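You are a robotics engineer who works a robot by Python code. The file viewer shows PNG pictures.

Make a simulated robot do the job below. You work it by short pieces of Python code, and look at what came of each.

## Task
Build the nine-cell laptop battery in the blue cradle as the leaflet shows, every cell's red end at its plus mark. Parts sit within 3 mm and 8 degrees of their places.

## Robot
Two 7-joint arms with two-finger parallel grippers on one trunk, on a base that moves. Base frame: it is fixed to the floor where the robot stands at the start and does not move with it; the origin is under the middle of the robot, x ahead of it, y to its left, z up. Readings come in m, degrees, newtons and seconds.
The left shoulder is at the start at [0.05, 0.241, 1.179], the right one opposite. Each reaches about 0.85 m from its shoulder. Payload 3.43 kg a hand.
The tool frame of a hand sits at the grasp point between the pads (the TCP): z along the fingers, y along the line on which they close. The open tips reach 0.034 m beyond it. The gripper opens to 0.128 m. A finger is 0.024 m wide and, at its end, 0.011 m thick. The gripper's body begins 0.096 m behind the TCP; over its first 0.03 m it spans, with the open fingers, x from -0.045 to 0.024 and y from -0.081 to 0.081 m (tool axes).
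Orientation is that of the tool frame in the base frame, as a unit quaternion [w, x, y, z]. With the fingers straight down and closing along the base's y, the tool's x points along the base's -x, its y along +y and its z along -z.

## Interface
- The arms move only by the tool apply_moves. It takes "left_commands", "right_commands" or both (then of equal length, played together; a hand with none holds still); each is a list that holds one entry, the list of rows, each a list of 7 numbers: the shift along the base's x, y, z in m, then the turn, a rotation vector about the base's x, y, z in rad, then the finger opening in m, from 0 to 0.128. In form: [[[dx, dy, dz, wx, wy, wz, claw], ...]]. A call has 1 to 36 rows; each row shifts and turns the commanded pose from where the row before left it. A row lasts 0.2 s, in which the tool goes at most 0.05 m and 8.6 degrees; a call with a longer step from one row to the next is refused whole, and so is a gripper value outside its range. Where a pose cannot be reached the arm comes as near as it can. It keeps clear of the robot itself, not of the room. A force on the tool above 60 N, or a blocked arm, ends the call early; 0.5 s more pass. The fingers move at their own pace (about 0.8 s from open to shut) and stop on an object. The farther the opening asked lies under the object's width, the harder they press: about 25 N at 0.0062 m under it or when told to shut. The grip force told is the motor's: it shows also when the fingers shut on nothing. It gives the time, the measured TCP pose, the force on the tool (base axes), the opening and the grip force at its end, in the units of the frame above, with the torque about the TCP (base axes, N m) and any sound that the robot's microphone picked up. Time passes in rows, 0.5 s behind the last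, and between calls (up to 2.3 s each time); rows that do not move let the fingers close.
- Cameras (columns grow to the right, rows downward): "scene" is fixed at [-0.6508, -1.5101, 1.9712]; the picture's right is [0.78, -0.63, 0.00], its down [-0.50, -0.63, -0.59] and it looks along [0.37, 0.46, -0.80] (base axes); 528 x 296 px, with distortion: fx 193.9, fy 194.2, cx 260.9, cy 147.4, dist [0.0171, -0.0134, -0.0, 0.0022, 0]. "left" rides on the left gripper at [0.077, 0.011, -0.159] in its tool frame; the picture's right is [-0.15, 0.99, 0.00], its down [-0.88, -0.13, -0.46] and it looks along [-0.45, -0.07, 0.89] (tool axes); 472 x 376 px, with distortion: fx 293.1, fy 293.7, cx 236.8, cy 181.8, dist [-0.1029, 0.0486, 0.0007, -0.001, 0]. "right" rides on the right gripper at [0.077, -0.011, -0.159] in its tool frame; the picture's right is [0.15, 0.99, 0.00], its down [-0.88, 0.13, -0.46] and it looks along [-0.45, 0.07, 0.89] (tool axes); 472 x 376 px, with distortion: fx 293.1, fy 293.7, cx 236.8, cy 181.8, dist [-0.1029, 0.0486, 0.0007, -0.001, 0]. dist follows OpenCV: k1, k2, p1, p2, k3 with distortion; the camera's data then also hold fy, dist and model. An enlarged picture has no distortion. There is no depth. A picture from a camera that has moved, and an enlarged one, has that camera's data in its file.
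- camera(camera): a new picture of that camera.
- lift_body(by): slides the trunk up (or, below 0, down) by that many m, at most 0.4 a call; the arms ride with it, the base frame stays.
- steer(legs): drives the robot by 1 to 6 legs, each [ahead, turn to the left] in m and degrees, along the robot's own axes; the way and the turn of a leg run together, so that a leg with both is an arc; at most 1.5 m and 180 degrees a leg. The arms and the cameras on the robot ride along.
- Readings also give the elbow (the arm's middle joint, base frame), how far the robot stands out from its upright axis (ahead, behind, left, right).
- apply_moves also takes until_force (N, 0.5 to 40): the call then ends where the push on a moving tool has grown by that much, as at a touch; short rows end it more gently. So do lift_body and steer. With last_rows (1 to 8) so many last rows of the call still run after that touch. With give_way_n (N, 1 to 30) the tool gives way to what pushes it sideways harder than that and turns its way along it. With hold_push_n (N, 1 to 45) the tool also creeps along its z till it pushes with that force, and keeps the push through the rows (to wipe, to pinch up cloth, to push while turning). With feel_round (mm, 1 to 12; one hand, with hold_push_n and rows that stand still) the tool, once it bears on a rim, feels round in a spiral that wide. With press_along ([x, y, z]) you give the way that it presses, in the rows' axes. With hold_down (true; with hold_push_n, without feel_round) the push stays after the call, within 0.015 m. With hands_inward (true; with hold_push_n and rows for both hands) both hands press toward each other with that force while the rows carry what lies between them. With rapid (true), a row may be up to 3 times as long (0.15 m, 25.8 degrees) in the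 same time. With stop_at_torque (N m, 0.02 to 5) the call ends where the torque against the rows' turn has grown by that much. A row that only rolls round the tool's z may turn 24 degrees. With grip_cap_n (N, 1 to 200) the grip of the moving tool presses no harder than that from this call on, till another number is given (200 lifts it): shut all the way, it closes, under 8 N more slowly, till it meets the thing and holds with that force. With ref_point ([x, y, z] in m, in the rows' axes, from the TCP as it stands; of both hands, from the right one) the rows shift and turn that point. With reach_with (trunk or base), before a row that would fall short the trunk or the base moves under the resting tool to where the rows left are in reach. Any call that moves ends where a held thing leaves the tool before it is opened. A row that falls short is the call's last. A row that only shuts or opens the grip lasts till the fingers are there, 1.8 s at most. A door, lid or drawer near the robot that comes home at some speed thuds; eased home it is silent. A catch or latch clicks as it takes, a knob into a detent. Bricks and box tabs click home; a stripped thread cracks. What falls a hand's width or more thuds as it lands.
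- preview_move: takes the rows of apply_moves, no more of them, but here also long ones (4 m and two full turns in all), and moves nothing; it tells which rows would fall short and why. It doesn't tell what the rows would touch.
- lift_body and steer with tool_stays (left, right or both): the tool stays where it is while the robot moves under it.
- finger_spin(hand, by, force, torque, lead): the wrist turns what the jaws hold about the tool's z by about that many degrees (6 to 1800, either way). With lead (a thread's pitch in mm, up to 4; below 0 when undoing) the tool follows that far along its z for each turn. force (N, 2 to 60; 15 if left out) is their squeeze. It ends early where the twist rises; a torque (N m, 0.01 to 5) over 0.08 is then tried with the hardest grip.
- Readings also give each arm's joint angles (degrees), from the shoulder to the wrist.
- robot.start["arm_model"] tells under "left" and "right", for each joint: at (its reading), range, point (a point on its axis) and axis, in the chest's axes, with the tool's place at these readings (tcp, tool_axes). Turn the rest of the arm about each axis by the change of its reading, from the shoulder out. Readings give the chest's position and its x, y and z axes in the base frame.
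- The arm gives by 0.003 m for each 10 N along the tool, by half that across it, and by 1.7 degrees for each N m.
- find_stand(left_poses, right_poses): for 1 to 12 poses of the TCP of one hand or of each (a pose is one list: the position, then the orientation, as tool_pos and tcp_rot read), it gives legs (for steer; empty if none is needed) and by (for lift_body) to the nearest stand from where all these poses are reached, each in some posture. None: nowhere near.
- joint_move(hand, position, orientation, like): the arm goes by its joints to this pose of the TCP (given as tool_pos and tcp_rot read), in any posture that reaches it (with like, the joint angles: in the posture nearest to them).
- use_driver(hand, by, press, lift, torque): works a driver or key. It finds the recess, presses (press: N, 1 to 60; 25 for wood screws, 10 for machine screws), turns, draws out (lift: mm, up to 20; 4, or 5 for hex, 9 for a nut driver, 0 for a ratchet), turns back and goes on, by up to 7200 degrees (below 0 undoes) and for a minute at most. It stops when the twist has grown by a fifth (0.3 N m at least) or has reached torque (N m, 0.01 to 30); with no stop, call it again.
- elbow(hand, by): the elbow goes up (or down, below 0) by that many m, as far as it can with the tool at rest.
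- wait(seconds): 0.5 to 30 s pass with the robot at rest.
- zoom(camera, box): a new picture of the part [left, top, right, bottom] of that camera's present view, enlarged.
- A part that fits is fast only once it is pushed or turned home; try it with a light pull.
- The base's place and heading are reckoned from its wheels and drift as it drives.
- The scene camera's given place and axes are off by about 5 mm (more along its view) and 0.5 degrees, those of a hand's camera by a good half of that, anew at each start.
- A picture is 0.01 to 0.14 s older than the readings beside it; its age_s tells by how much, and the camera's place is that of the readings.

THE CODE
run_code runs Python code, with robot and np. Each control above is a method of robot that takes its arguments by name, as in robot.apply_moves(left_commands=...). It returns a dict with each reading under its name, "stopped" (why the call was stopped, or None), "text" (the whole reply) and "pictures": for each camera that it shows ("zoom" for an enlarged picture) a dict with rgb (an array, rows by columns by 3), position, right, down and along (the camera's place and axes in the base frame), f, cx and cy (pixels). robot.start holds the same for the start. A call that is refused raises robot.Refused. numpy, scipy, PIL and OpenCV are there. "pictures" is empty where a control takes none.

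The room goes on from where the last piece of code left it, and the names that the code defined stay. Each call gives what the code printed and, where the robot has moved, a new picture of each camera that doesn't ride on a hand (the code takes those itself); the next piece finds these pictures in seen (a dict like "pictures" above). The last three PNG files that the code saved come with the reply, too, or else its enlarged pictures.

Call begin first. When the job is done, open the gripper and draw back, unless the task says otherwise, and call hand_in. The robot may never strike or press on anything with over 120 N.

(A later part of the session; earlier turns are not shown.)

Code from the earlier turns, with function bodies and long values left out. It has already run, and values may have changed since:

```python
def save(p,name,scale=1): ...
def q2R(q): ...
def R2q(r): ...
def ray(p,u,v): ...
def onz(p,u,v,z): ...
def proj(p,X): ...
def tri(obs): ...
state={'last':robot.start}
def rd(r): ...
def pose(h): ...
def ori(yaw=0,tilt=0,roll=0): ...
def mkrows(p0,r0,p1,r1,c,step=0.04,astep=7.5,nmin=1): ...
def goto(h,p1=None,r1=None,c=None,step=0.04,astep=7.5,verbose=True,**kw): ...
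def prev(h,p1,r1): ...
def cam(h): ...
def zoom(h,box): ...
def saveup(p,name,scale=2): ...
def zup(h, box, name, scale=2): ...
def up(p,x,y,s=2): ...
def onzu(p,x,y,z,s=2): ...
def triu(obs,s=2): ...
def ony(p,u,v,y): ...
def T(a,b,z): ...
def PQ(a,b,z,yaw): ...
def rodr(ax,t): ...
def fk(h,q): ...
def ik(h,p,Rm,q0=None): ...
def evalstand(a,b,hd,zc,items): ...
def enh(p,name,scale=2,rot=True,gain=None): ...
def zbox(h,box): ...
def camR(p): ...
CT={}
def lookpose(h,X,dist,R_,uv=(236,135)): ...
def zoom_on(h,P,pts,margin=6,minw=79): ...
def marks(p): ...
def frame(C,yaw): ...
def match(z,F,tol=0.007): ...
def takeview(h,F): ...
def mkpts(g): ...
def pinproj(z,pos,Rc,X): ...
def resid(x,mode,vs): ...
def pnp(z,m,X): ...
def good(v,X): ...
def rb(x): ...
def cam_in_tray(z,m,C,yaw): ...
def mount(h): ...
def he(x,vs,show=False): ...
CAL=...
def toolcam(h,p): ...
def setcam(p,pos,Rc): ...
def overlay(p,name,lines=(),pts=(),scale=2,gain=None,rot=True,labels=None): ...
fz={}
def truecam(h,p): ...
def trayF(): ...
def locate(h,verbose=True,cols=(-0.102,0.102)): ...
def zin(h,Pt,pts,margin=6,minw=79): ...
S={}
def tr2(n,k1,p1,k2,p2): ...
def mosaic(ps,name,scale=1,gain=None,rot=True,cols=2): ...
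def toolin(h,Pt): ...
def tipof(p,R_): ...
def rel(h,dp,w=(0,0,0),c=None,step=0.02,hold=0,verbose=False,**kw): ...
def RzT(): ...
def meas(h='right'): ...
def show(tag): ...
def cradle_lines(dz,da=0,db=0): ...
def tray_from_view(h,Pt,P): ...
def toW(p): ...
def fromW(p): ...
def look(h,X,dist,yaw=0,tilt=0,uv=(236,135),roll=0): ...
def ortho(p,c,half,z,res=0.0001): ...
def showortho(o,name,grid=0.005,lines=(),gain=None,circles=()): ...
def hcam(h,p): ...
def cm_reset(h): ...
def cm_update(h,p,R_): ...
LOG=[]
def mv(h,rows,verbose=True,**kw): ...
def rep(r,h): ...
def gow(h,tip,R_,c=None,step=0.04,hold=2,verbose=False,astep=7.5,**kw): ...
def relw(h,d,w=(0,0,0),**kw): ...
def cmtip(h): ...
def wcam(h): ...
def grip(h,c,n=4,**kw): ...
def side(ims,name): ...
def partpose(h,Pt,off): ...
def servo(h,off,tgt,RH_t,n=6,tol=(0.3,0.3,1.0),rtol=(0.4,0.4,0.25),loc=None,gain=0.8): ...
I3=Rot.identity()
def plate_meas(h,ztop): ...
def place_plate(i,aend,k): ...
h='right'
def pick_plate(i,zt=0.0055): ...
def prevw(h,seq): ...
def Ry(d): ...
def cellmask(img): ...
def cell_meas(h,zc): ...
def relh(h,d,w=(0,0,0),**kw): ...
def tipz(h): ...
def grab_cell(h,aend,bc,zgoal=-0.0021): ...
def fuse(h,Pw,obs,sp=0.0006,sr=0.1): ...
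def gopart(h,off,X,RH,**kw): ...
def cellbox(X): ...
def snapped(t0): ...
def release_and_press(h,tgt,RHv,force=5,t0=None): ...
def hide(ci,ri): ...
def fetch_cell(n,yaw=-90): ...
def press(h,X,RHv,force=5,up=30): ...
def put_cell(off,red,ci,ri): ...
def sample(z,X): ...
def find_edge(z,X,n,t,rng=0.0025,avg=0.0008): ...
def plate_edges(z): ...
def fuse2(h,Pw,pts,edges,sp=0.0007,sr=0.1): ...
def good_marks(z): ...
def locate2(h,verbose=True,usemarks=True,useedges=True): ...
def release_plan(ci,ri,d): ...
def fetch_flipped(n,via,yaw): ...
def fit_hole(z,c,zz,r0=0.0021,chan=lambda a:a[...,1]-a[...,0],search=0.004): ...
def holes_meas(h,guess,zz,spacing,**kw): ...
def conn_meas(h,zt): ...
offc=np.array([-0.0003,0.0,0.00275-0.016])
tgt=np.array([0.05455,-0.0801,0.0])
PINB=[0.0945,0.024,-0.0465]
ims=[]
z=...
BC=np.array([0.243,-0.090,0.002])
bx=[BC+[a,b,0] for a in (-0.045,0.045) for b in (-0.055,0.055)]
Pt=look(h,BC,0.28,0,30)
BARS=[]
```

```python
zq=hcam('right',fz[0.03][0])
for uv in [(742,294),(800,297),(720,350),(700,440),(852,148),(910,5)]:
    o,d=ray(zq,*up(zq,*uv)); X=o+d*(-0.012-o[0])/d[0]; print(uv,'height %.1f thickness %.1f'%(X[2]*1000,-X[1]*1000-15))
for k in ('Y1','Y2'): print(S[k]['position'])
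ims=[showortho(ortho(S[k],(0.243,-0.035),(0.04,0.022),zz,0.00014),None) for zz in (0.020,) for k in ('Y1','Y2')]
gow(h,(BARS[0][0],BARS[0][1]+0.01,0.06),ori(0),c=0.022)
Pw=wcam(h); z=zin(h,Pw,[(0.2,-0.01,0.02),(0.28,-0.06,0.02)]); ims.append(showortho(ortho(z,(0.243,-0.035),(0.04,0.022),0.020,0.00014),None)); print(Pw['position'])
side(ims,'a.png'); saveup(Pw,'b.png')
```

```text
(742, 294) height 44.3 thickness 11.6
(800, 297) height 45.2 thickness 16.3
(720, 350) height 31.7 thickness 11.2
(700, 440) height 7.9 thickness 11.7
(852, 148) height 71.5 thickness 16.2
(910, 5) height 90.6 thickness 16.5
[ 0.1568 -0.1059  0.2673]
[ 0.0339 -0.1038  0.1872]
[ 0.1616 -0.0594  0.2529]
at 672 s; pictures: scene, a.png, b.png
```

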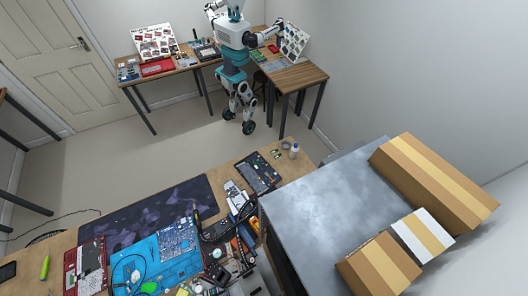

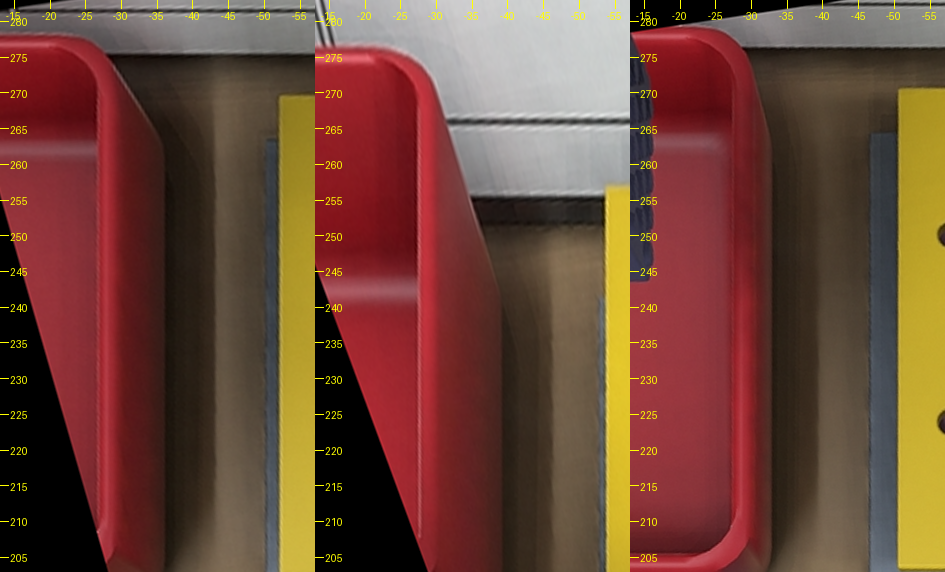

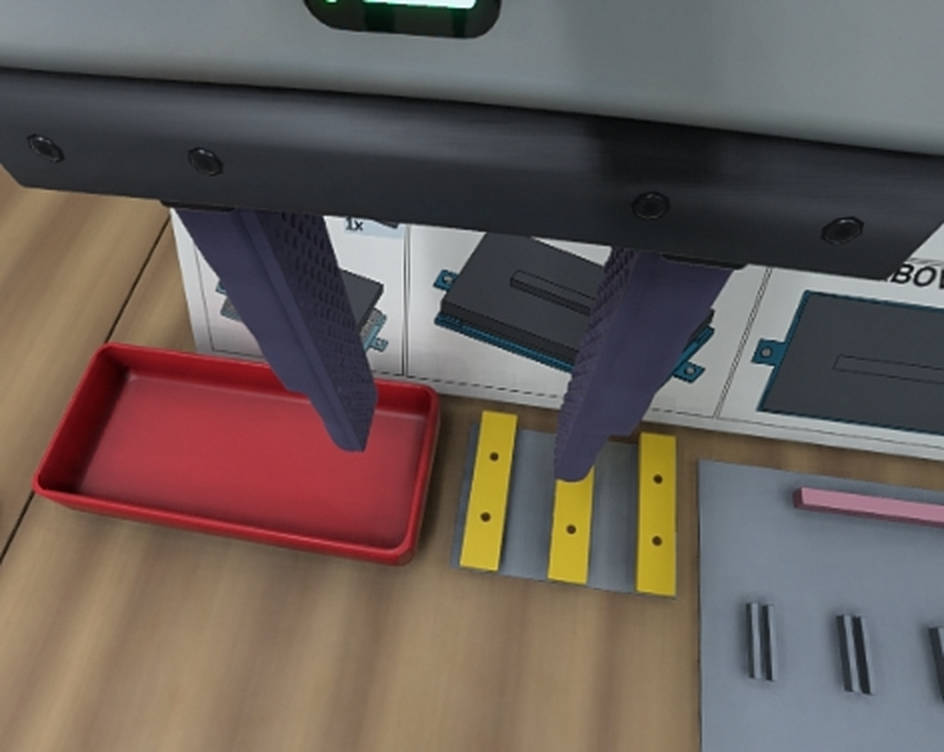

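```python
ychan=lambda a:a[...,1]
def bar_meas(h,zt,guess=(0,0)):
    Cs,ims=holes_meas(h,[(guess[0]-0.014,guess[1]),(guess[0]+0.014,guess[1])],zt,0.028,chan=ychan,r0=0.0020)
    return (Cs[0]+Cs[1])/2,np.degrees(np.arctan2(*(Cs[1]-Cs[0])[[1,0]])),ims
def pick_bar(i):
    B=BARS[i]
    t=cmtip(h)
    if t[2]<0.055: relw(h,(0,0,(0.06-t[2])*1000),step=0.02)
    gow(h,(B[0],B[1],0.06),ori(0),c=0.022,step=0.03,hold=3)
    assert abs(state['last']['right_gripper_width']-0.022)<0.001
    gow(h,(B[0],B[1],0.026),ori(0),step=0.01); tz=tipz(h)
    C,yaw,ims=bar_meas(h,0.005-tz)
    assert abs(C[0])<0.004 and abs(C[1])<0.004
    relh(h,(C[0]*900,C[1]*900,0),(0,0,yaw*0.7),hold=1)
    r=relw(h,(0,0,(0.007-cmtip(h)[2])*1000),step=0.003,hold=2,until_force=3); assert not r['stopped']
    zt=0.005-tipz(h); ims=[]
    for it in range(5):
        C,yaw,im=bar_meas(h,zt); zt=(C[2]+zt)/2 if it==0 else C[2]
        if abs(C[0])<0.001 and abs(C[1])<0.0007 and abs(C[2]-0.0025)<0.0006: break
        g=1 if abs(C[2]-0.0025)>0.002 else 0.6
        relh(h,(C[0]*550,C[1]*550,(C[2]-0.0025)*1000*g),(0,0,yaw*0.5),step=0.002,hold=2); zt=C[2]-(C[2]-0.0025)*g
    grip(h,0.019,2,verbose=False); r=grip(h,0.005,4,grip_cap_n=18)
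    assert 0.0135<r['right_gripper_width']<0.017
    relw(h,(0,0,22),step=0.004); relw(h,(0,0,35),step=0.015,hold=2)
    return C
Cb=pick_bar(0); print(Cb)
C2,yaw,ims=bar_meas(h,Cb[2]); side(ims,'a.png'); saveup(cam(h),'b.png')
```

```text
hole [-14.31   0.82 -21.18] dia 3.95
  hole [ 13.64   0.79 -21.18] dia 3.87
  rescaled [-14.18   0.85 -21.6 ] [ 13.82   0.82 -21.6 ] yaw -0.05
  hole [-12.14  -1.32  -1.94] dia 4.00
  hole [16.07 -1.32 -1.94] dia 4.07
  rescaled [-12.63  -1.42  -0.52] [15.37 -1.42 -0.52] yaw -0.00
  hole [-14.31  -0.57   2.5 ] dia 3.95
  hole [13.65 -0.53  2.5 ] dia 4.08
  rescaled [-14.22  -0.55   2.23] [13.78 -0.51  2.23] yaw 0.08
right t 679.7 tipW [241.2 -57.4   3.3] ypr [-0.  -0.  -0.1] F_W [ 0.6 -0.4 -0.6] M [-0.03  0.01 -0.01] w 0.0153 g 16.3 
[-0.0002 -0.0005  0.0022]
  hole [-14.2   -0.15   2.23] dia 4.13
  hole [14.37 -0.06  2.23] dia 3.87
  rescaled [-15.49  -0.44   6.01] [12.51 -0.35  6.01] yaw 0.17
at 682 s; pictures: scene, a.png, b.png
```

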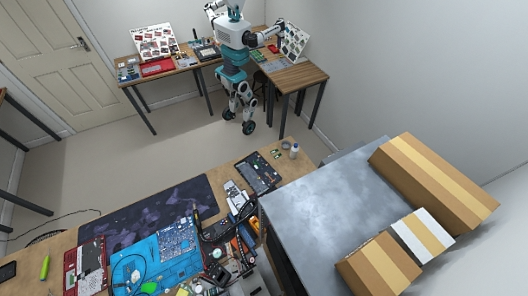

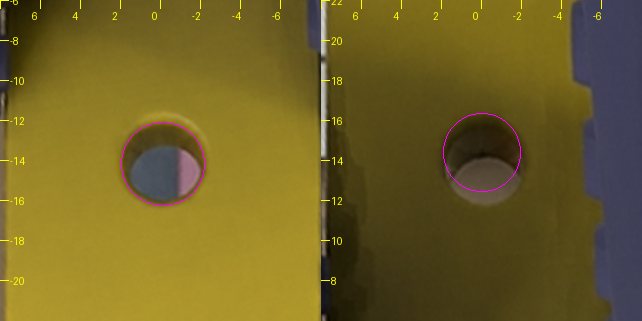

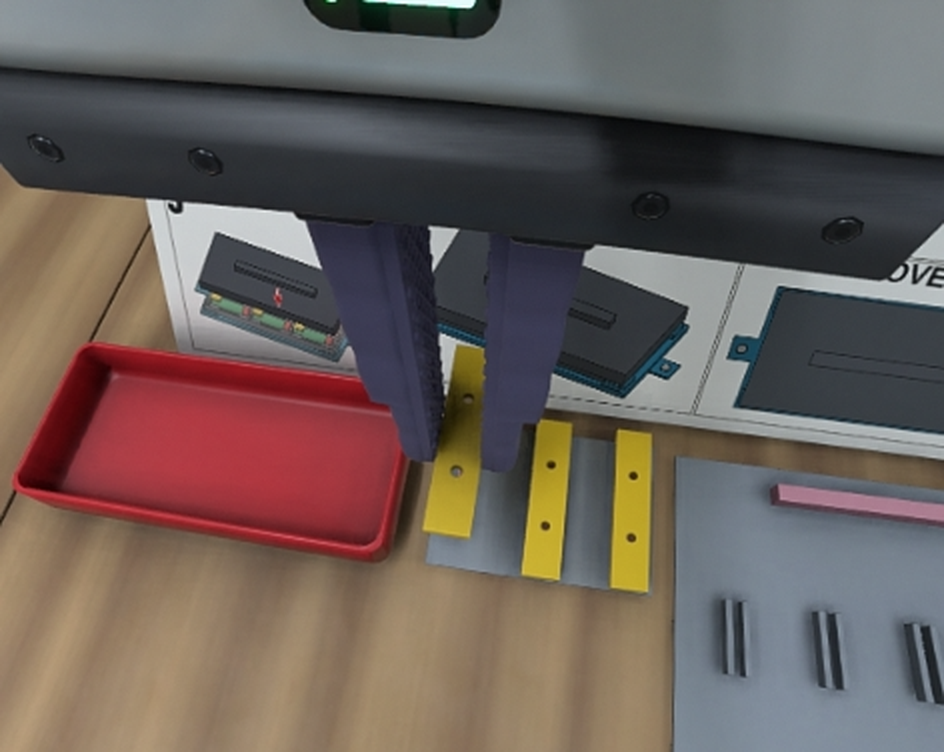

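```python
def put_bar(i,offb):
    tgt=np.array([0.0001,PINB[i],0.0218])
    gopart(h,offb,tgt+[0,0,0.04],I3,step=0.025,hold=0)
    gopart(h,offb,tgt+[0,0,0.011],I3,step=0.008)
    Pt=servo(h,offb,tgt+[0,0,0.0064],I3,n=8,tol=(0.4,0.4,0.8),rtol=(0.5,0.5,0.4),loc=lambda:locate2(h,False))
    t0=state['last']['time']
    r=relw(h,(0,0,-9),step=0.0005,until_force=3,verbose=True)
    Pt=locate2(h); e=(partpose(h,Pt,offb)[0]-tgt)*1000; print('  bar at',e.round(2))
    z=zin(h,Pt,[tgt+[0.02,0.012,0],tgt+[-0.04,-0.012,0]]); saveup(z,'a.png')
    if e[2]>1.5: print('NOT DOWN'); return False
    grip(h,0.020,3,verbose=False); relw(h,(0,0,10),step=0.003)
    if not snapped(t0): press(h,tgt,I3,up=12)
    relw(h,(0,0,30),step=0.014,c=0.05,hold=2)
    Pt=locate2(h,False); z=zin(h,Pt,[tgt+[0.042,0.012,0],tgt+[-0.042,-0.012,0]])
    showortho(ortho(z,tgt,(0.042,0.016),0.022,0.00012),'b.png',lines=[[tgt+[sa*0.036,sb*0.008,0] for sa,sb in ((1,1),(1,-1),(-1,-1),(-1,1),(1,1))]])
    return [x for x in LOG if x[0]>t0]
print(put_bar(0,np.array([-0.0002,-0.0001,0.00225])))
```

```text
err [-1.   -0.05 -4.66] rot [ 0.1  -0.04 -0.01]
  err [-0.2  -0.51 -0.27] rot [ 0.09 -0.07 -0.03]
  err [-0.24 -0.47 -0.61] rot [ 0.07 -0.07 -0.01]
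  err [ 0.13  0.49 -0.52] rot [ 0.11 -0.1   0.01]
  err [-0.09  0.5   0.53] rot [ 0.13 -0.08  0.01]
  err [0.09 0.45 0.48] rot [ 0.12 -0.09  0.  ]
  err [-0.21 -0.45 -0.4 ] rot [ 0.11 -0.09 -0.04]
  err [-0.33  0.02  0.  ] rot [ 0.11 -0.08 -0.02]
right t 695.1 tipW [ 0.8 95.3 21.3] ypr [ 0.1  0.1 -0.1] F_W [0.3 0.8 0.2] M [0.02 0.01 0.02] w 0.0153 g 16.3 STOP stopped in row 16 (right hand): the force on the tool changed by as much as was asked; the comm
  marks 0 edges 41 ends 5 outliers 0 rms 0.08 shift [-0.2 -0.7  0.4] [ 0.02 -0.02  0.06]
  bar at [-0.11  0.13  0.99]
right t 703.5 tipW [ 0.2 93.6 22.7] ypr [0.1 0.  0. ] F_W [-0.1 -0.6  0.9] M [-0.02  0.02  0.03] w 0.0 g 0.1 STOP stopped in row 12 (right hand): the force on the tool changed by as much as was asked; the comm
  pressed at tip z 22.7 snap False
[]
at 705 s; pictures: scene, a.png, b.png
```

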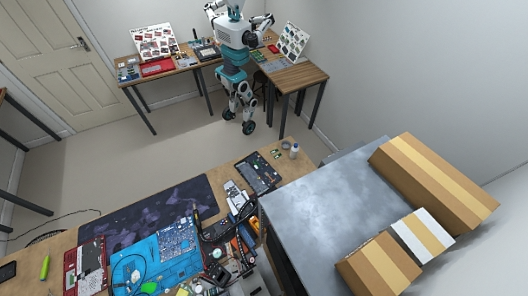

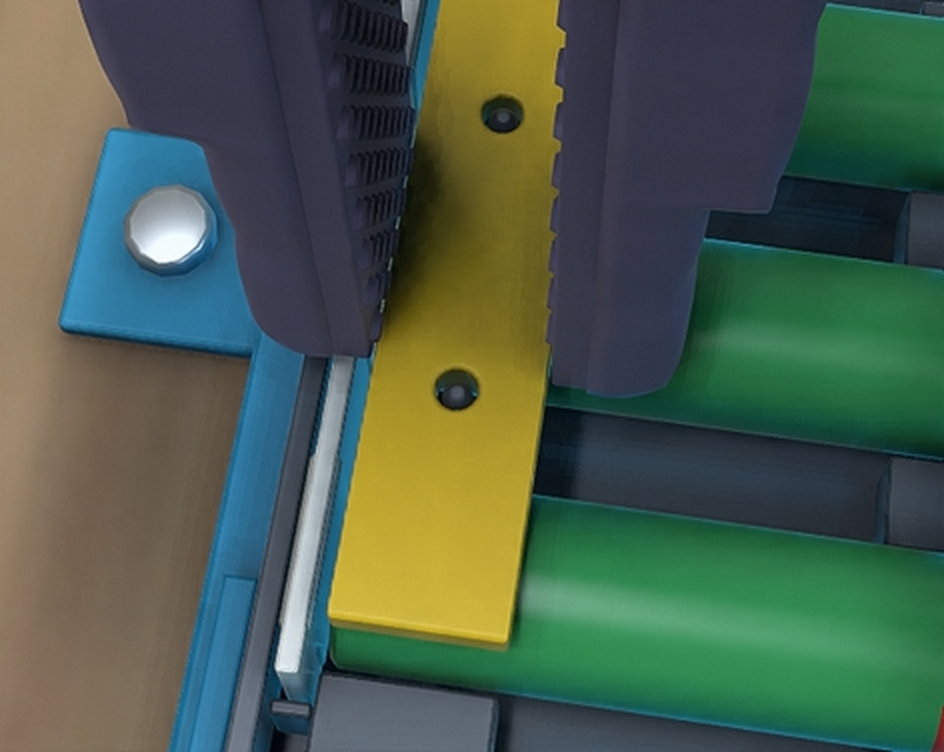

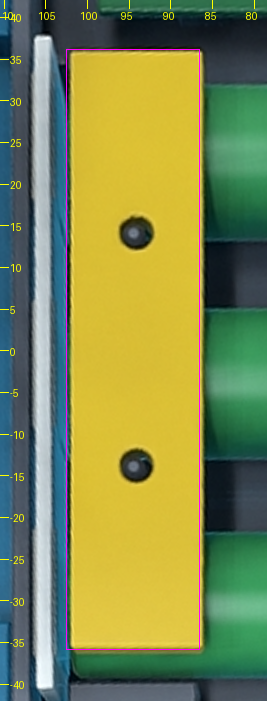

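```python
t0=state['last']['time']
tg=np.array([0.0001,PINB[0],0.022])
gow(h,tg+[0,0,0.012],ori(0),c=0.0,step=0.012,hold=5)
Pt=servo(h,np.zeros(3),tg+[0,0,0.004],I3,n=3,tol=(0.6,0.8,1),loc=lambda:locate2(h,False))
r=relw(h,(0,0,-10),step=0.0006,until_force=11,verbose=True)
Pt=locate2(h); print(partpose(h,Pt,np.zeros(3))[0]*1000,snapped(t0))
```

```text
err [-0.1  -0.04 -7.47] rot [ 0.03 -0.1   0.04]
  err [-0.08 -0.37 -0.74] rot [-0.01 -0.09  0.04]
right t 712.2 tipW [-0.3 95.3 21.6] ypr [-0.   0.1 -0. ] F_W [-0.2 -0.5  0.7] M [0.   0.03 0.04] w 0.0009 g 0.0 STOP stopped in row 16 (right hand): the force on the tool changed by as much as was asked; the comm
  marks 0 edges 42 ends 4 outliers 0 rms 0.09 shift [-0.8  0.7  0.1] [-0.01 -0.01 -0.  ]
[-0.0001 94.8349 22.3804] False
at 712 s; pictures: scene, 1452_zoom.png, 1453_zoom.png, 1454_zoom.png
```

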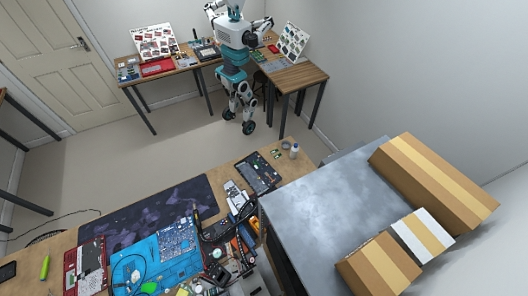

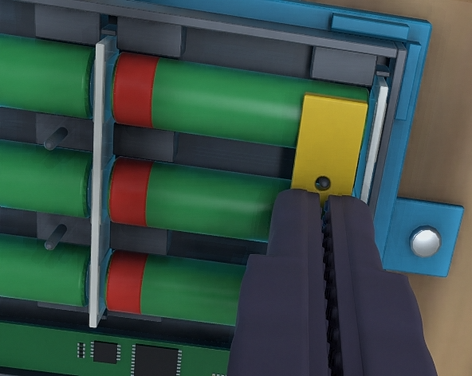

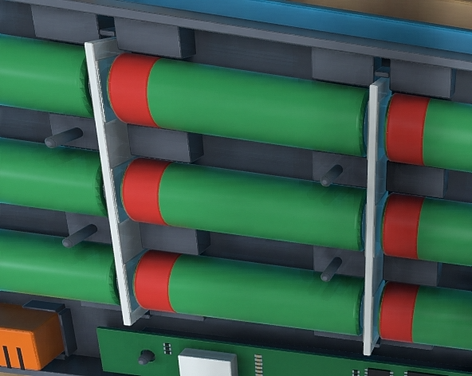

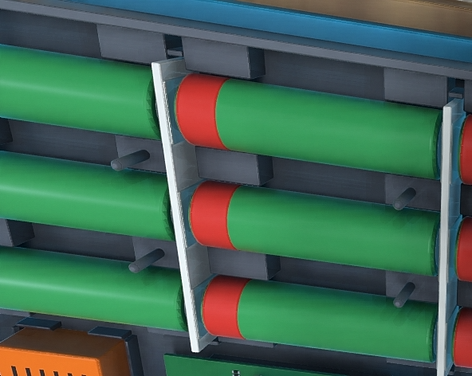

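```python
relw(h,(0,0,14),step=0.005)
Cb=pick_bar(1); print(Cb)
C1,ims=holes_meas(h,[(Cb[0]-0.014,0)],Cb[2],0.028,chan=ychan,r0=0.002); side(ims,'c.png')
offb=C1[0]+[0.014,0,0]; print(offb)
assert abs(offb[0]-Cb[0])<0.0006 and abs(offb[1])<0.0006
print(put_bar(1,offb))
```

```text
hole [-13.42  -1.36 -19.77] dia 3.97
  hole [ 14.52  -1.36 -19.77] dia 3.84
  rescaled [-13.27  -1.33 -20.23] [ 14.73  -1.33 -20.23] yaw -0.01
  hole [-14.07  -0.12  -2.78] dia 3.94
  hole [13.89 -0.09 -2.78] dia 3.98
  rescaled [-13.96  -0.1   -3.08] [14.04 -0.07 -3.08] yaw 0.07
  hole [-13.83   0.     2.5 ] dia 3.98
  hole [14.22  0.09  2.5 ] dia 4.05
  rescaled [-13.95  -0.02   2.85] [14.05  0.06  2.85] yaw 0.17
right t 724.3 tipW [242.3 -94.9   1.9] ypr [-0.  -0.3  0. ] F_W [ 0.1 -0.4  0. ] M [0.01 0.01 0.02] w 0.0151 g 14.1 
[0.     0.     0.0029]
  hole [-13.97  -0.1    2.85] dia 4.17
[ 0.     -0.0001  0.0029]
  err [-0.97  0.79 -4.7 ] rot [-0.1  -0.15  0.07]
  err [0.14 0.15 0.61] rot [-0.14 -0.18  0.12]
right t 735.3 tipW [ 0.1 25.3 19.7] ypr [-0.1  0.   0.1] F_W [-1.  -0.4 -0.3] M [0.01 0.01 0.01] w 0.0151 g 13.8 STOP stopped in row 14 (right hand): the force on the tool changed by as much as was asked; the comm
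  marks 0 edges 39 ends 6 outliers 0 rms 0.15 shift [-0.8 -0.2  0.2] [0.05 0.02 0.04]
  bar at [-0.15 -0.21  0.81]
right t 743.4 tipW [ 0.1 23.5 22.6] ypr [-0.1  0.   0.1] F_W [ 1.4 -0.6  0.3] M [0.01 0.   0.  ] w 0.0 g 0.3 STOP stopped in row 13 (right hand): the force on the tool changed by as much as was asked; the comm
  pressed at tip z 22.6 snap False
[]
at 745 s; pictures: scene, c.png, a.png, b.png
```

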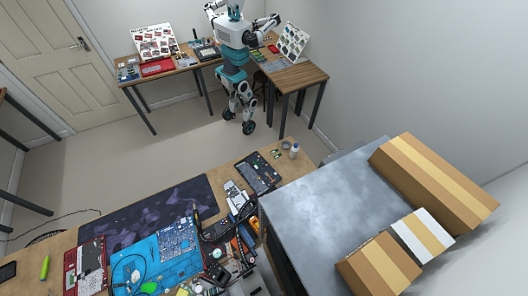

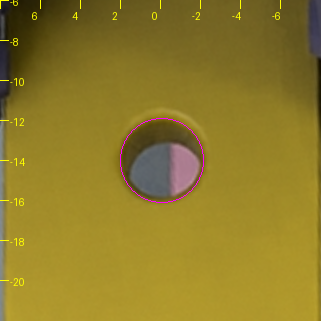

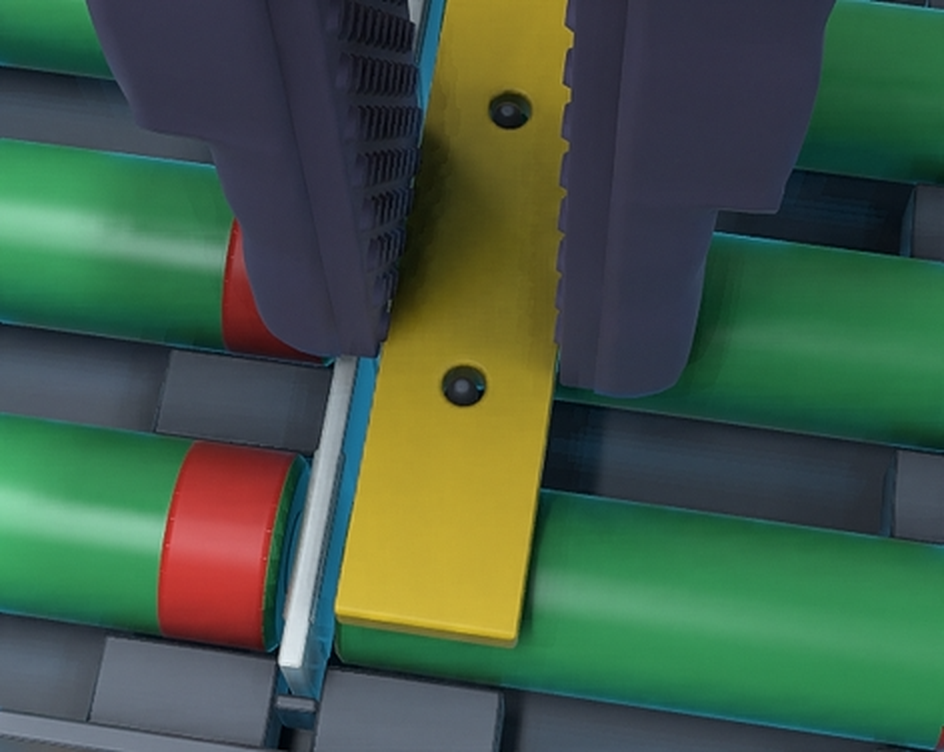

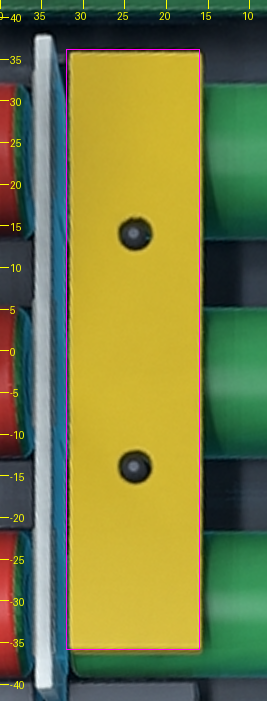

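```python
t0=state['last']['time']
tg=np.array([0.0001,PINB[1],0.022])
gow(h,tg+[0,0,0.012],ori(0),c=0.0,step=0.012,hold=5)
Pt=servo(h,np.zeros(3),tg+[0,0,0.003],I3,n=3,tol=(0.6,0.8,1),loc=lambda:locate2(h,False))
r=relw(h,(0,0,-6),step=0.0006,until_force=3)
r=mv(h,[[0,0,0,0,0,0,0.0]]*10,hold_push_n=18); print(r['text'][-500:])
Pt=locate2(h); print(partpose(h,Pt,np.zeros(3))[0]*1000,snapped(t0))
```

```text
err [-0.82  0.98 -7.89] rot [ 0.12  0.27 -0.05]
  err [-0.63  1.27 -1.77] rot [ 0.15  0.26 -0.02]
  err [-0.14 -0.14  0.17] rot [ 0.12  0.28 -0.03]
right t 750.6 tipW [-0.3 25.  22.2] ypr [ 0.1 -0.4 -0.1] F_W [0.3 0.1 0.9] M [ 0.    0.03 -0.01] w 0.0 g 19.7 STOP stopped in row 7 (right hand): the force on the tool changed by as much as was asked; the comma
right t 752.8 tipW [-0.4 25.  22. ] ypr [-0.  -0.1 -0.3] F_W [-0.8 -5.8 18.3] M [-0.16  0.19  0.02] w 0.0 g 19.4 
: [-0.12, 0.22, 0.02]
right_gripper_width: 0.0
right_finger_force: 19.4
right_joint angles: [99.4, 0.4, -114.9, 92.4, -80.7, 65.5, -72.4]
right_elbow: [0.6746, -0.0538, 1.2247]
right joints allow a turn about the tool's z of: [250.0, -100.0]
trunk travel left (down, up): [-0.353, 0.048]
robot x, y, heading: [0.2893, 0.1157, 8.3]
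stands out: [0.435, 0.28, 0.587, 0.3]
chest position: [0.2864, 0.1113, 1.1817]
chest axes: [[0.9887, 0.1499, 0.0014], [-0.1499, 0.9887, 0.0005], [-0.0013, -0.0007, 1.0]]
  marks 0 edges 40 ends 4 outliers 0 rms 0.13 shift [-0.6 -0.3 -0.3] [ 0.04  0.02 -0.  ]
[-1.0975 23.8611 22.1524] False
at 753 s; pictures: scene, 1529_zoom.png, 1530_zoom.png, 1531_zoom.png
```

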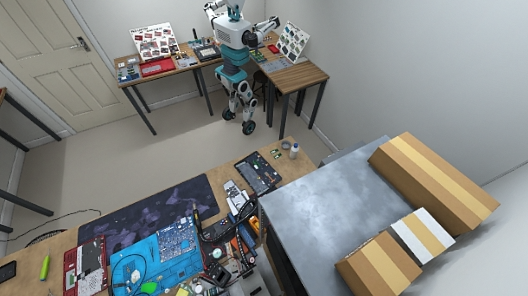

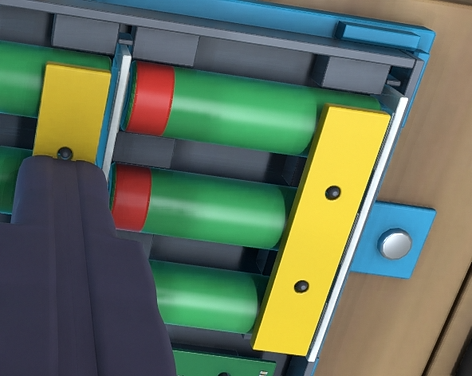

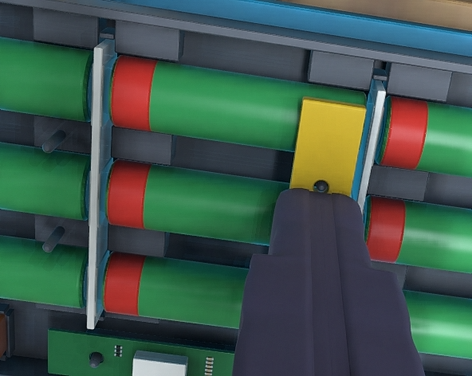

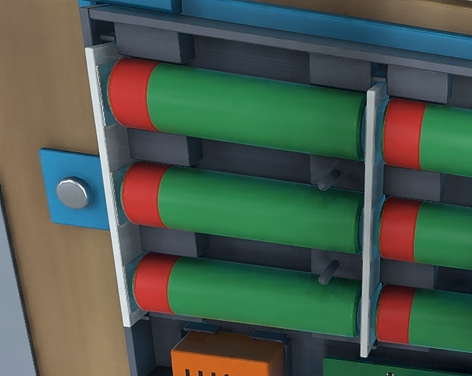

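```python
r=relw(h,(0,0,22),step=0.003,hold=2,verbose=True); cm_reset(h); wcam(h)
Cb=pick_bar(2); print(Cb)
C1,ims=holes_meas(h,[(Cb[0]-0.014,0)],Cb[2],0.028,chan=ychan,r0=0.002)
offb=C1[0]+[0.014,0,0]; print(offb)
assert abs(offb[0]-Cb[0])<0.0006 and abs(offb[1])<0.0006
print(put_bar(2,offb))
```

```text
(commanded pose off by [-0.1  0.3 -7.7] )
right t 754.9 tipW [-0.5 25.4 36.3] ypr [-0.  -0.2 -0.1] F_W [-0.4  0.5 -0.6] M [ 0.02  0.   -0.02] w 0.0 g 19.4 
  hole [-11.25  -0.46 -20.24] dia 3.93
  hole [ 16.8   -0.53 -20.24] dia 3.87
  rescaled [-11.35  -0.48 -19.9 ] [ 16.65  -0.55 -19.9 ] yaw -0.14
  hole [-15.22  -0.72  -1.25] dia 3.97
  hole [12.79 -0.79 -1.25] dia 4.04
  rescaled [-15.23  -0.73  -1.2 ] [12.77 -0.8  -1.2 ] yaw -0.14
  hole [-14.25   0.46   2.5 ] dia 3.96
  hole [14.02  0.35  2.5 ] dia 4.10
  rescaled [-14.86   0.31   4.3 ] [13.14  0.2   4.3 ] yaw -0.22
  hole [-14.1   -0.25   3.22] dia 3.93
  hole [13.75 -0.33  3.22] dia 3.99
  rescaled [-13.75  -0.18   2.2 ] [14.25 -0.25  2.2 ] yaw -0.16
right t 766.4 tipW [ 240.6 -131.3    3. ] ypr [-0.4  0.   0. ] F_W [-0.1 -0.2  0. ] M [-0.01 -0.   -0.03] w 0.0155 g 14.3 
[ 0.0003 -0.0002  0.0022]
  hole [-14.02  -0.14   2.2 ] dia 4.17
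[-0.     -0.0001  0.0022]
  err [-1.28  1.32 -3.86] rot [-0.   -0.35  0.07]
  err [-0.4   0.14 -1.28] rot [0.22 0.18 0.1 ]
  err [-0.24  0.09  0.18] rot [0.23 0.18 0.07]
right t 777.9 tipW [ -1.4 -46.4  20.3] ypr [-0.  -0.3 -0.3] F_W [0.  0.8 0.4] M [ 0.   -0.02 -0.03] w 0.0155 g 13.9 STOP stopped in row 14 (right hand): the force on the tool changed by as much as was asked; the comm
  marks 0 edges 38 ends 6 outliers 0 rms 0.14 shift [0.  1.  0.2] [0.02 0.   0.06]
  bar at [-0.33  0.02  1.05]
right t 786.4 tipW [  0.7 -46.5  22.5] ypr [-0.   0.2 -0. ] F_W [0.4 0.3 0.7] M [-0.01  0.01 -0.01] w 0.0003 g 4.0 STOP stopped in row 12 (right hand): the force on the tool changed by as much as was asked; the comm
  pressed at tip z 22.2 snap False
[]
at 788 s; pictures: scene, a.png, b.png
```

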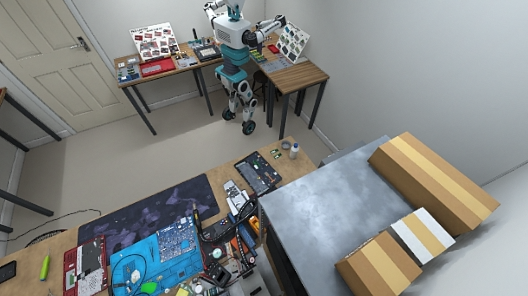

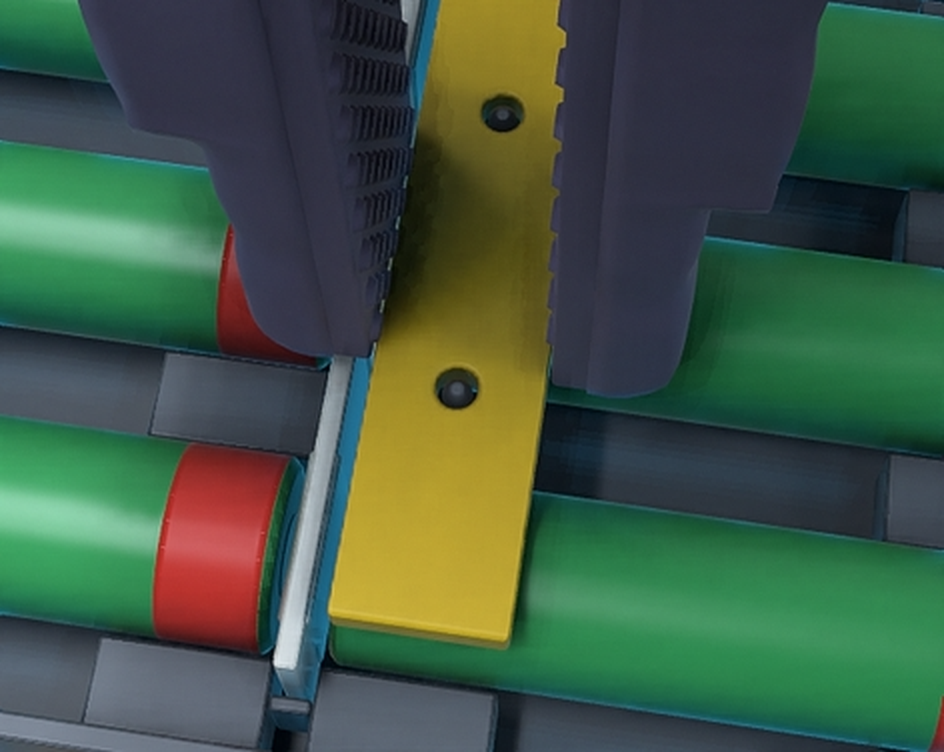

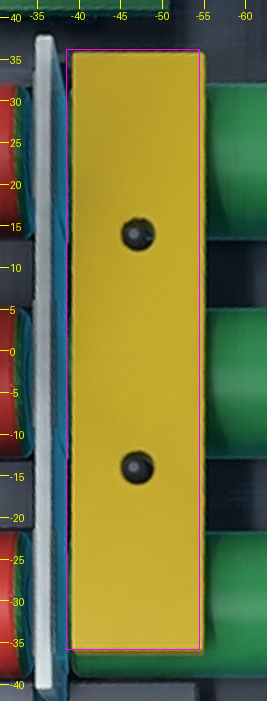

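```python
grip(h,0.128,3,verbose=False)
look(h,np.array([0.01,0.0,0.018]),0.36,0,-16,uv=(236,110)); Pt=locate2(h)
z=zin(h,Pt,[(a,b,0.01) for a in (-0.055,0.07) for b in (-0.115,0.115)]); S['IN']=z
showortho(ortho(z,(0.009,0),(0.068,0.122),0.012,0.0002),'a.png',grid=0.02)
saveup(z,'b.png')
rep(state['last'],'left'); print(state['last']['left_joint angles'])
saveup(cam('left'),'c.png')
```

```text
marks 0 edges 48 ends 12 outliers 0 rms 0.26 shift [-0.4 -0.1  0.2] [ 0.05 -0.01  0.02]
left t 791.4 tipW [-97.7 294.9 235.2] ypr [0.2 0.1 0.1] F_W [-0.2  0.2 -0.2] M [ 0.01  0.01 -0.01] w 0.1279 g 0.1 
[96.8, 68.1, -72.7, 111.9, -78.2, 110.9, -153.1]
at 791 s; pictures: scene, a.png, b.png, c.png
```

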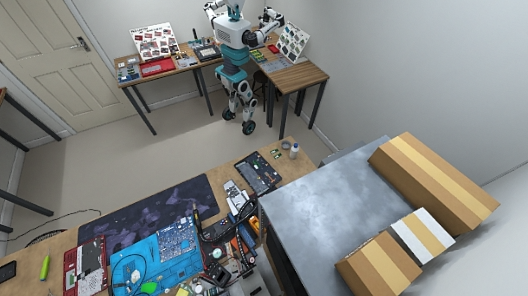

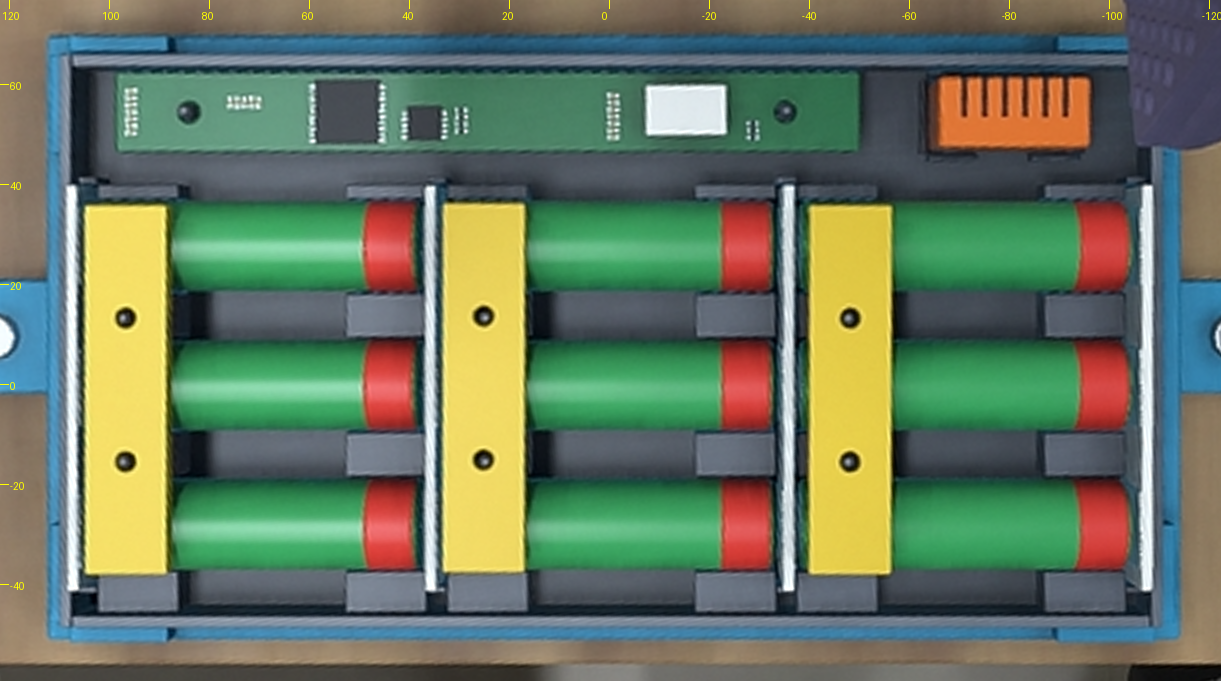

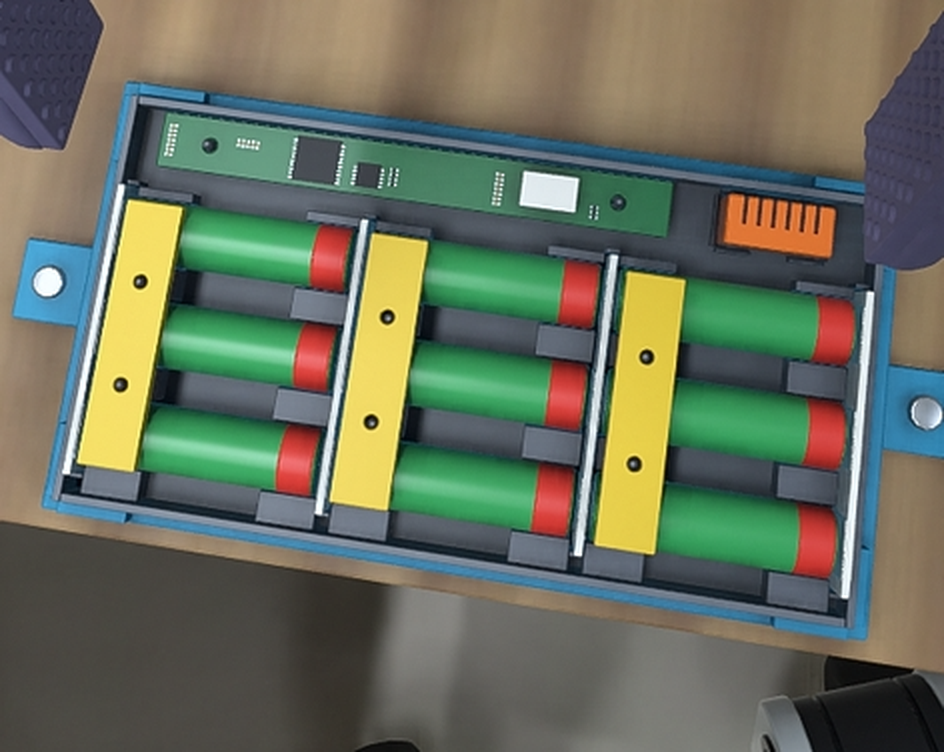

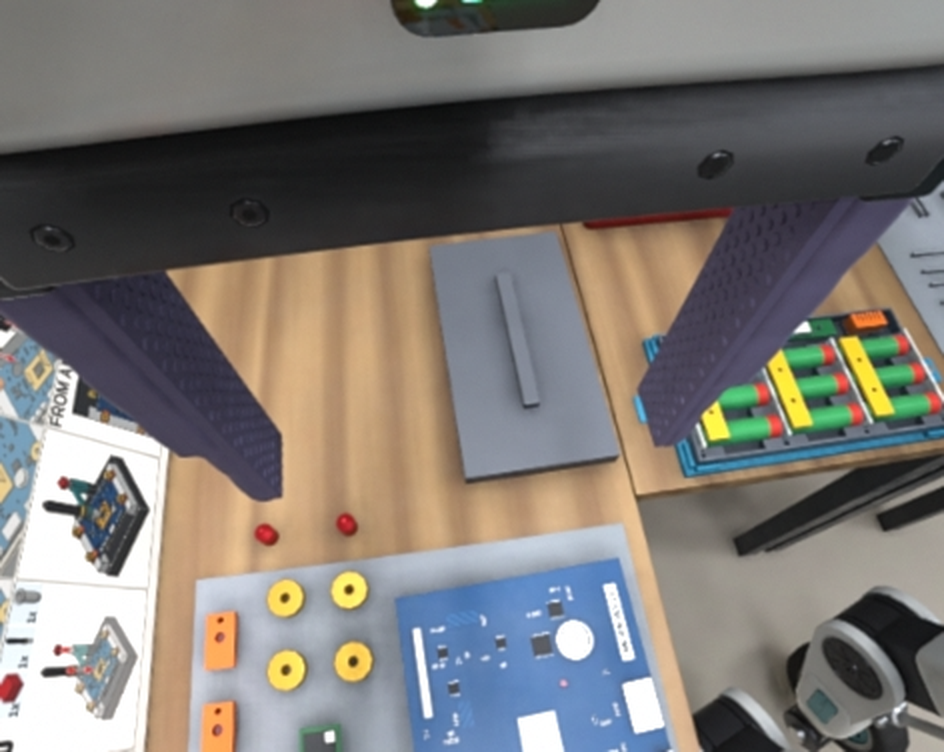

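```python
LC=toW([0.77,0.405,0.815]); print(LC)
LC=np.array([0.066,0.23,0.01])
for yaw,tilt,dist in ((60,20,0.36),(20,25,0.40),(70,40,0.36),(45,10,0.42)):
    R_=ori(yaw,tilt); p=lookpose(h,LC,dist,R_); tp=tipof(p,R_); print(yaw,tilt,tp,prevw(h,[(tp,R_)]))
```

```text
[0.0663 0.2302 0.0051]
60 20 [0.0279 0.1575 0.1382] every row is in reach
20 25 [-0.0449  0.1842  0.1598] right hand would fall short: row 1 (row 1: the arm would meet the robot's body; short by 0.056 m and 12.0 degrees; no clear posture reaches the last pose from here; it does with the tool turned by [8.0, 12.0, 5.0] degrees about the base axes; with reach_with the robot looks for a place from which the rows are in reach)
70 40 [0.0278 0.1154 0.1025] every row is in reach
45 10 [0.0091 0.1647 0.2034] every row is in reach
at 791 s; pictures: scene
```

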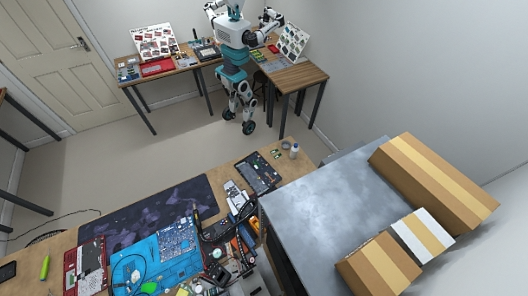

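```python
bx=[LC+[a,b,0] for a in (-0.12,0.12) for b in (-0.065,0.065)]
Pt=look(h,LC,0.36,60,20,uv=(236,100)); S['L1']=zin(h,Pt,bx,2); S['L1w']=Pt
Pt=look(h,LC,0.36,78,42,uv=(236,100)); S['L2']=zin(h,Pt,bx,2); S['L2w']=Pt
print(S['L1']['position'],S['L2']['position'])
enh(S['L1'],'a.png',gain=(0,200)); enh(S['L2'],'b.png',gain=(0,200))
```

```text
[-0.0174  0.0601  0.3141] [ 0.0173 -0.0561  0.2223]
at 796 s; pictures: scene, a.png, b.png
```

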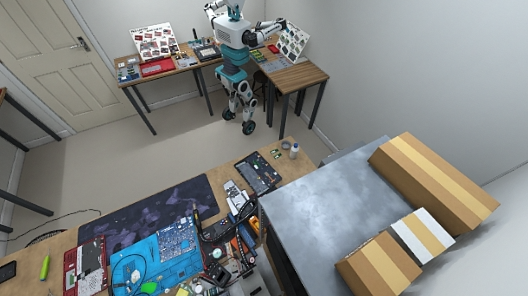

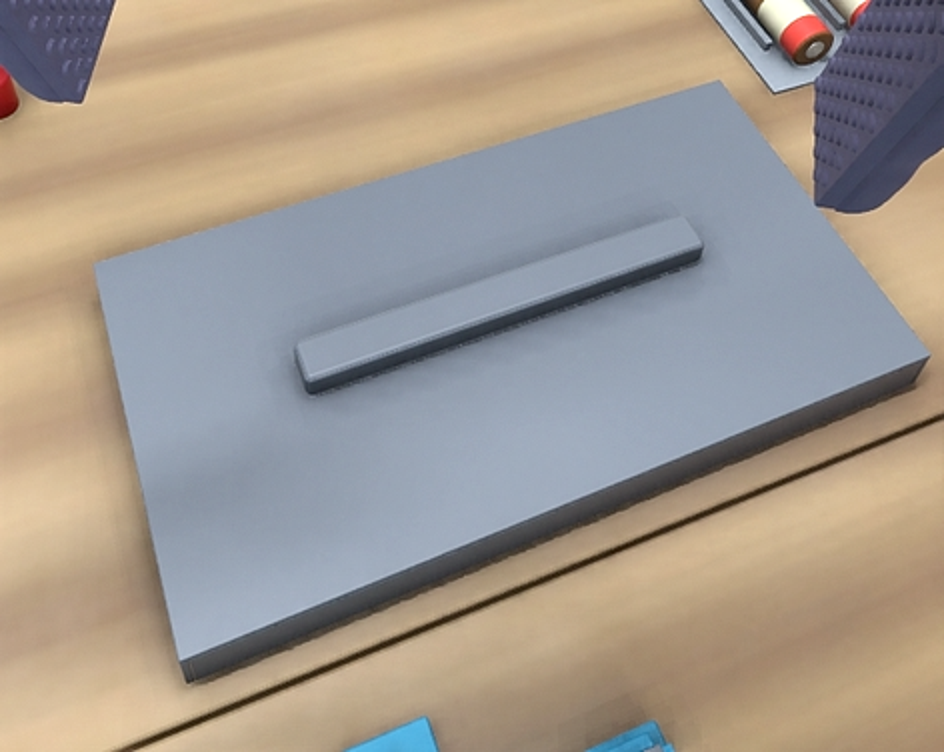

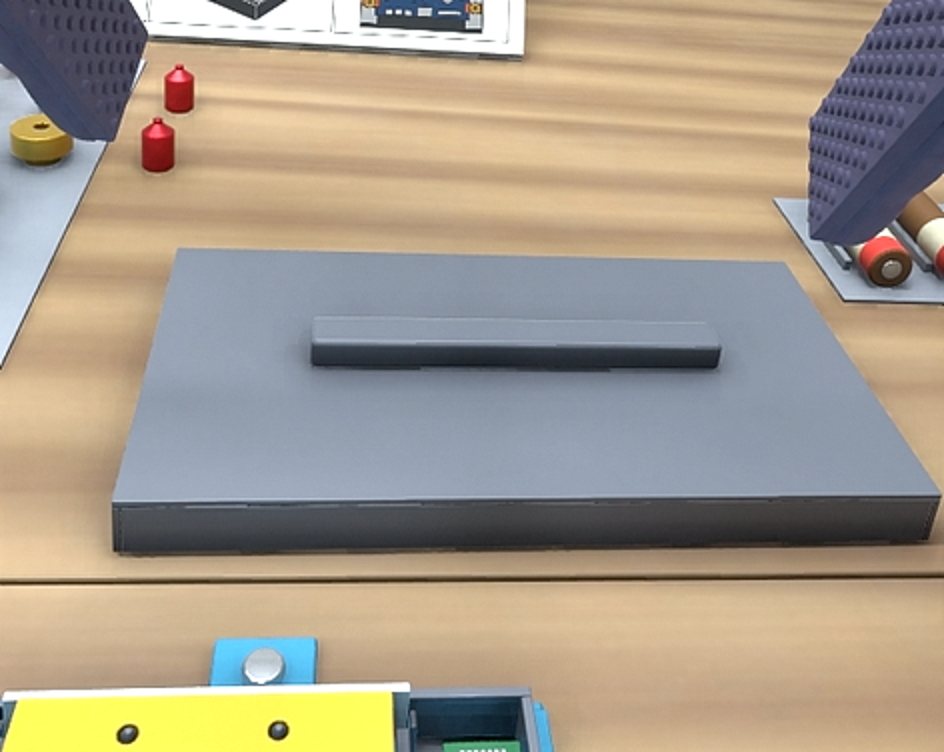

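```python
K=[]
for n,p1,p2 in [('top near-left',(95,265),(177,248)),('top far-left',(719,81),(786,263)),('top far-right',(930,355),(939,493)),('top near-right',(179,660),(112,500)),('bottom near-right',(187,683),(113,552)),('bottom far-right',(915,385),(929,541)),
   ('rib near-left',(295,344),(313,317)),('rib near-right',(305,380),(311,342)),('rib far-right',(703,245),(721,346)),('rib far-left',(682,215),(709,324)),('rib base near-right',(309,394),(312,365))]:
    K.append(tr2(n,'L1',p1,'L2',p2))
K=np.array(K); print(K[:4].mean(0)*1000,K[6:10].mean(0)*1000,[round(np.linalg.norm(K[i]-K[(i+1)%4])*1000,1) for i in range(4)],np.degrees(np.arctan2(*(K[1]+K[2]-K[0]-K[3])[[1,0]])))
LID=K.copy()
```

```text
top near-left [-32.7 287.4   7.2] 0.1
top far-left [194.4 293.2   4.6] 0.4
top far-right [194.  172.2   6.7] 0.2
top near-right [-31.3 168.6   7.4] 0.1
bottom near-right [-31.4 168.9 -10. ] 0.2
bottom far-right [194.8 171.6 -10.4] 0.0
rib near-left [ 16.2 234.7  16.8] 0.1
rib near-right [ 15.9 223.8  15.6] 0.1
rib far-right [144.8 225.1  15.9] 0.2
rib far-left [144.9 238.   15. ] 0.3
rib base near-right [ 16.7 223.8   7.2] 0.1
[ 81.0659 230.3476   6.4743] [ 80.4299 230.3828  15.8349] [np.float64(227.2), np.float64(121.1), np.float64(225.3), np.float64(118.7)] 1.1881843886369226
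at 796 s; pictures: none, as the robot has not moved
```

```python
gow(h,(0.06,-0.10,0.13),ori(0),step=0.03)
gow(h,(0.10,-0.20,0.13),ori(-150),step=0.03)
TC=np.array([0.009,-0.01,0.02])
for yaw,tilt,dist in ((-240,30,0.38),(-240,22,0.38),(-230,30,0.36),(-250,30,0.38),(-240,40,0.36)):
    R_=ori(yaw,tilt); p=lookpose(h,TC,dist,R_,(236,100)); tp=tipof(p,R_); print(yaw,tilt,tp,p+R_.apply(CAL[h]['t']),prevw(h,[(tp,R_)]))
CAL['left']=dict(t=np.array([0.077,0.011,-0.159]),R=CT['left'][1],tn=np.array([0.077,0.011,-0.159]),Rn=CT['left'][1])
cm_reset('left')
LP=np.array([0.0807,0.2304,0.009])
print(prevw('left',[(LP+[0,0,0.08],ori(1.2)),(LP,ori(1.2)),(LP+[0,0,0.09],ori(1.2)),((0.04,0.12,0.10),ori(90)),((0.009,0,0.09),ori(90)),((0.009,0,0.026),ori(90))]))
```

```text
-240 30 [ 0.0511 -0.0867  0.1756] [ 0.1464 -0.222   0.3031] every row is in reach
-240 22 [ 0.0399 -0.0672  0.1863] [ 0.1254 -0.1857  0.3355] every row is in reach
-230 30 [ 0.0549 -0.0684  0.1607] [ 0.1721 -0.1852  0.2882] every row is in reach
-250 30 [ 0.0372 -0.0928  0.1756] [ 0.1075 -0.2426  0.3031] every row is in reach
-240 40 [ 0.0557 -0.0957  0.1456] [ 0.1607 -0.248   0.2426] every row is in reach
every row is in reach
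at 803 s; pictures: scene
```

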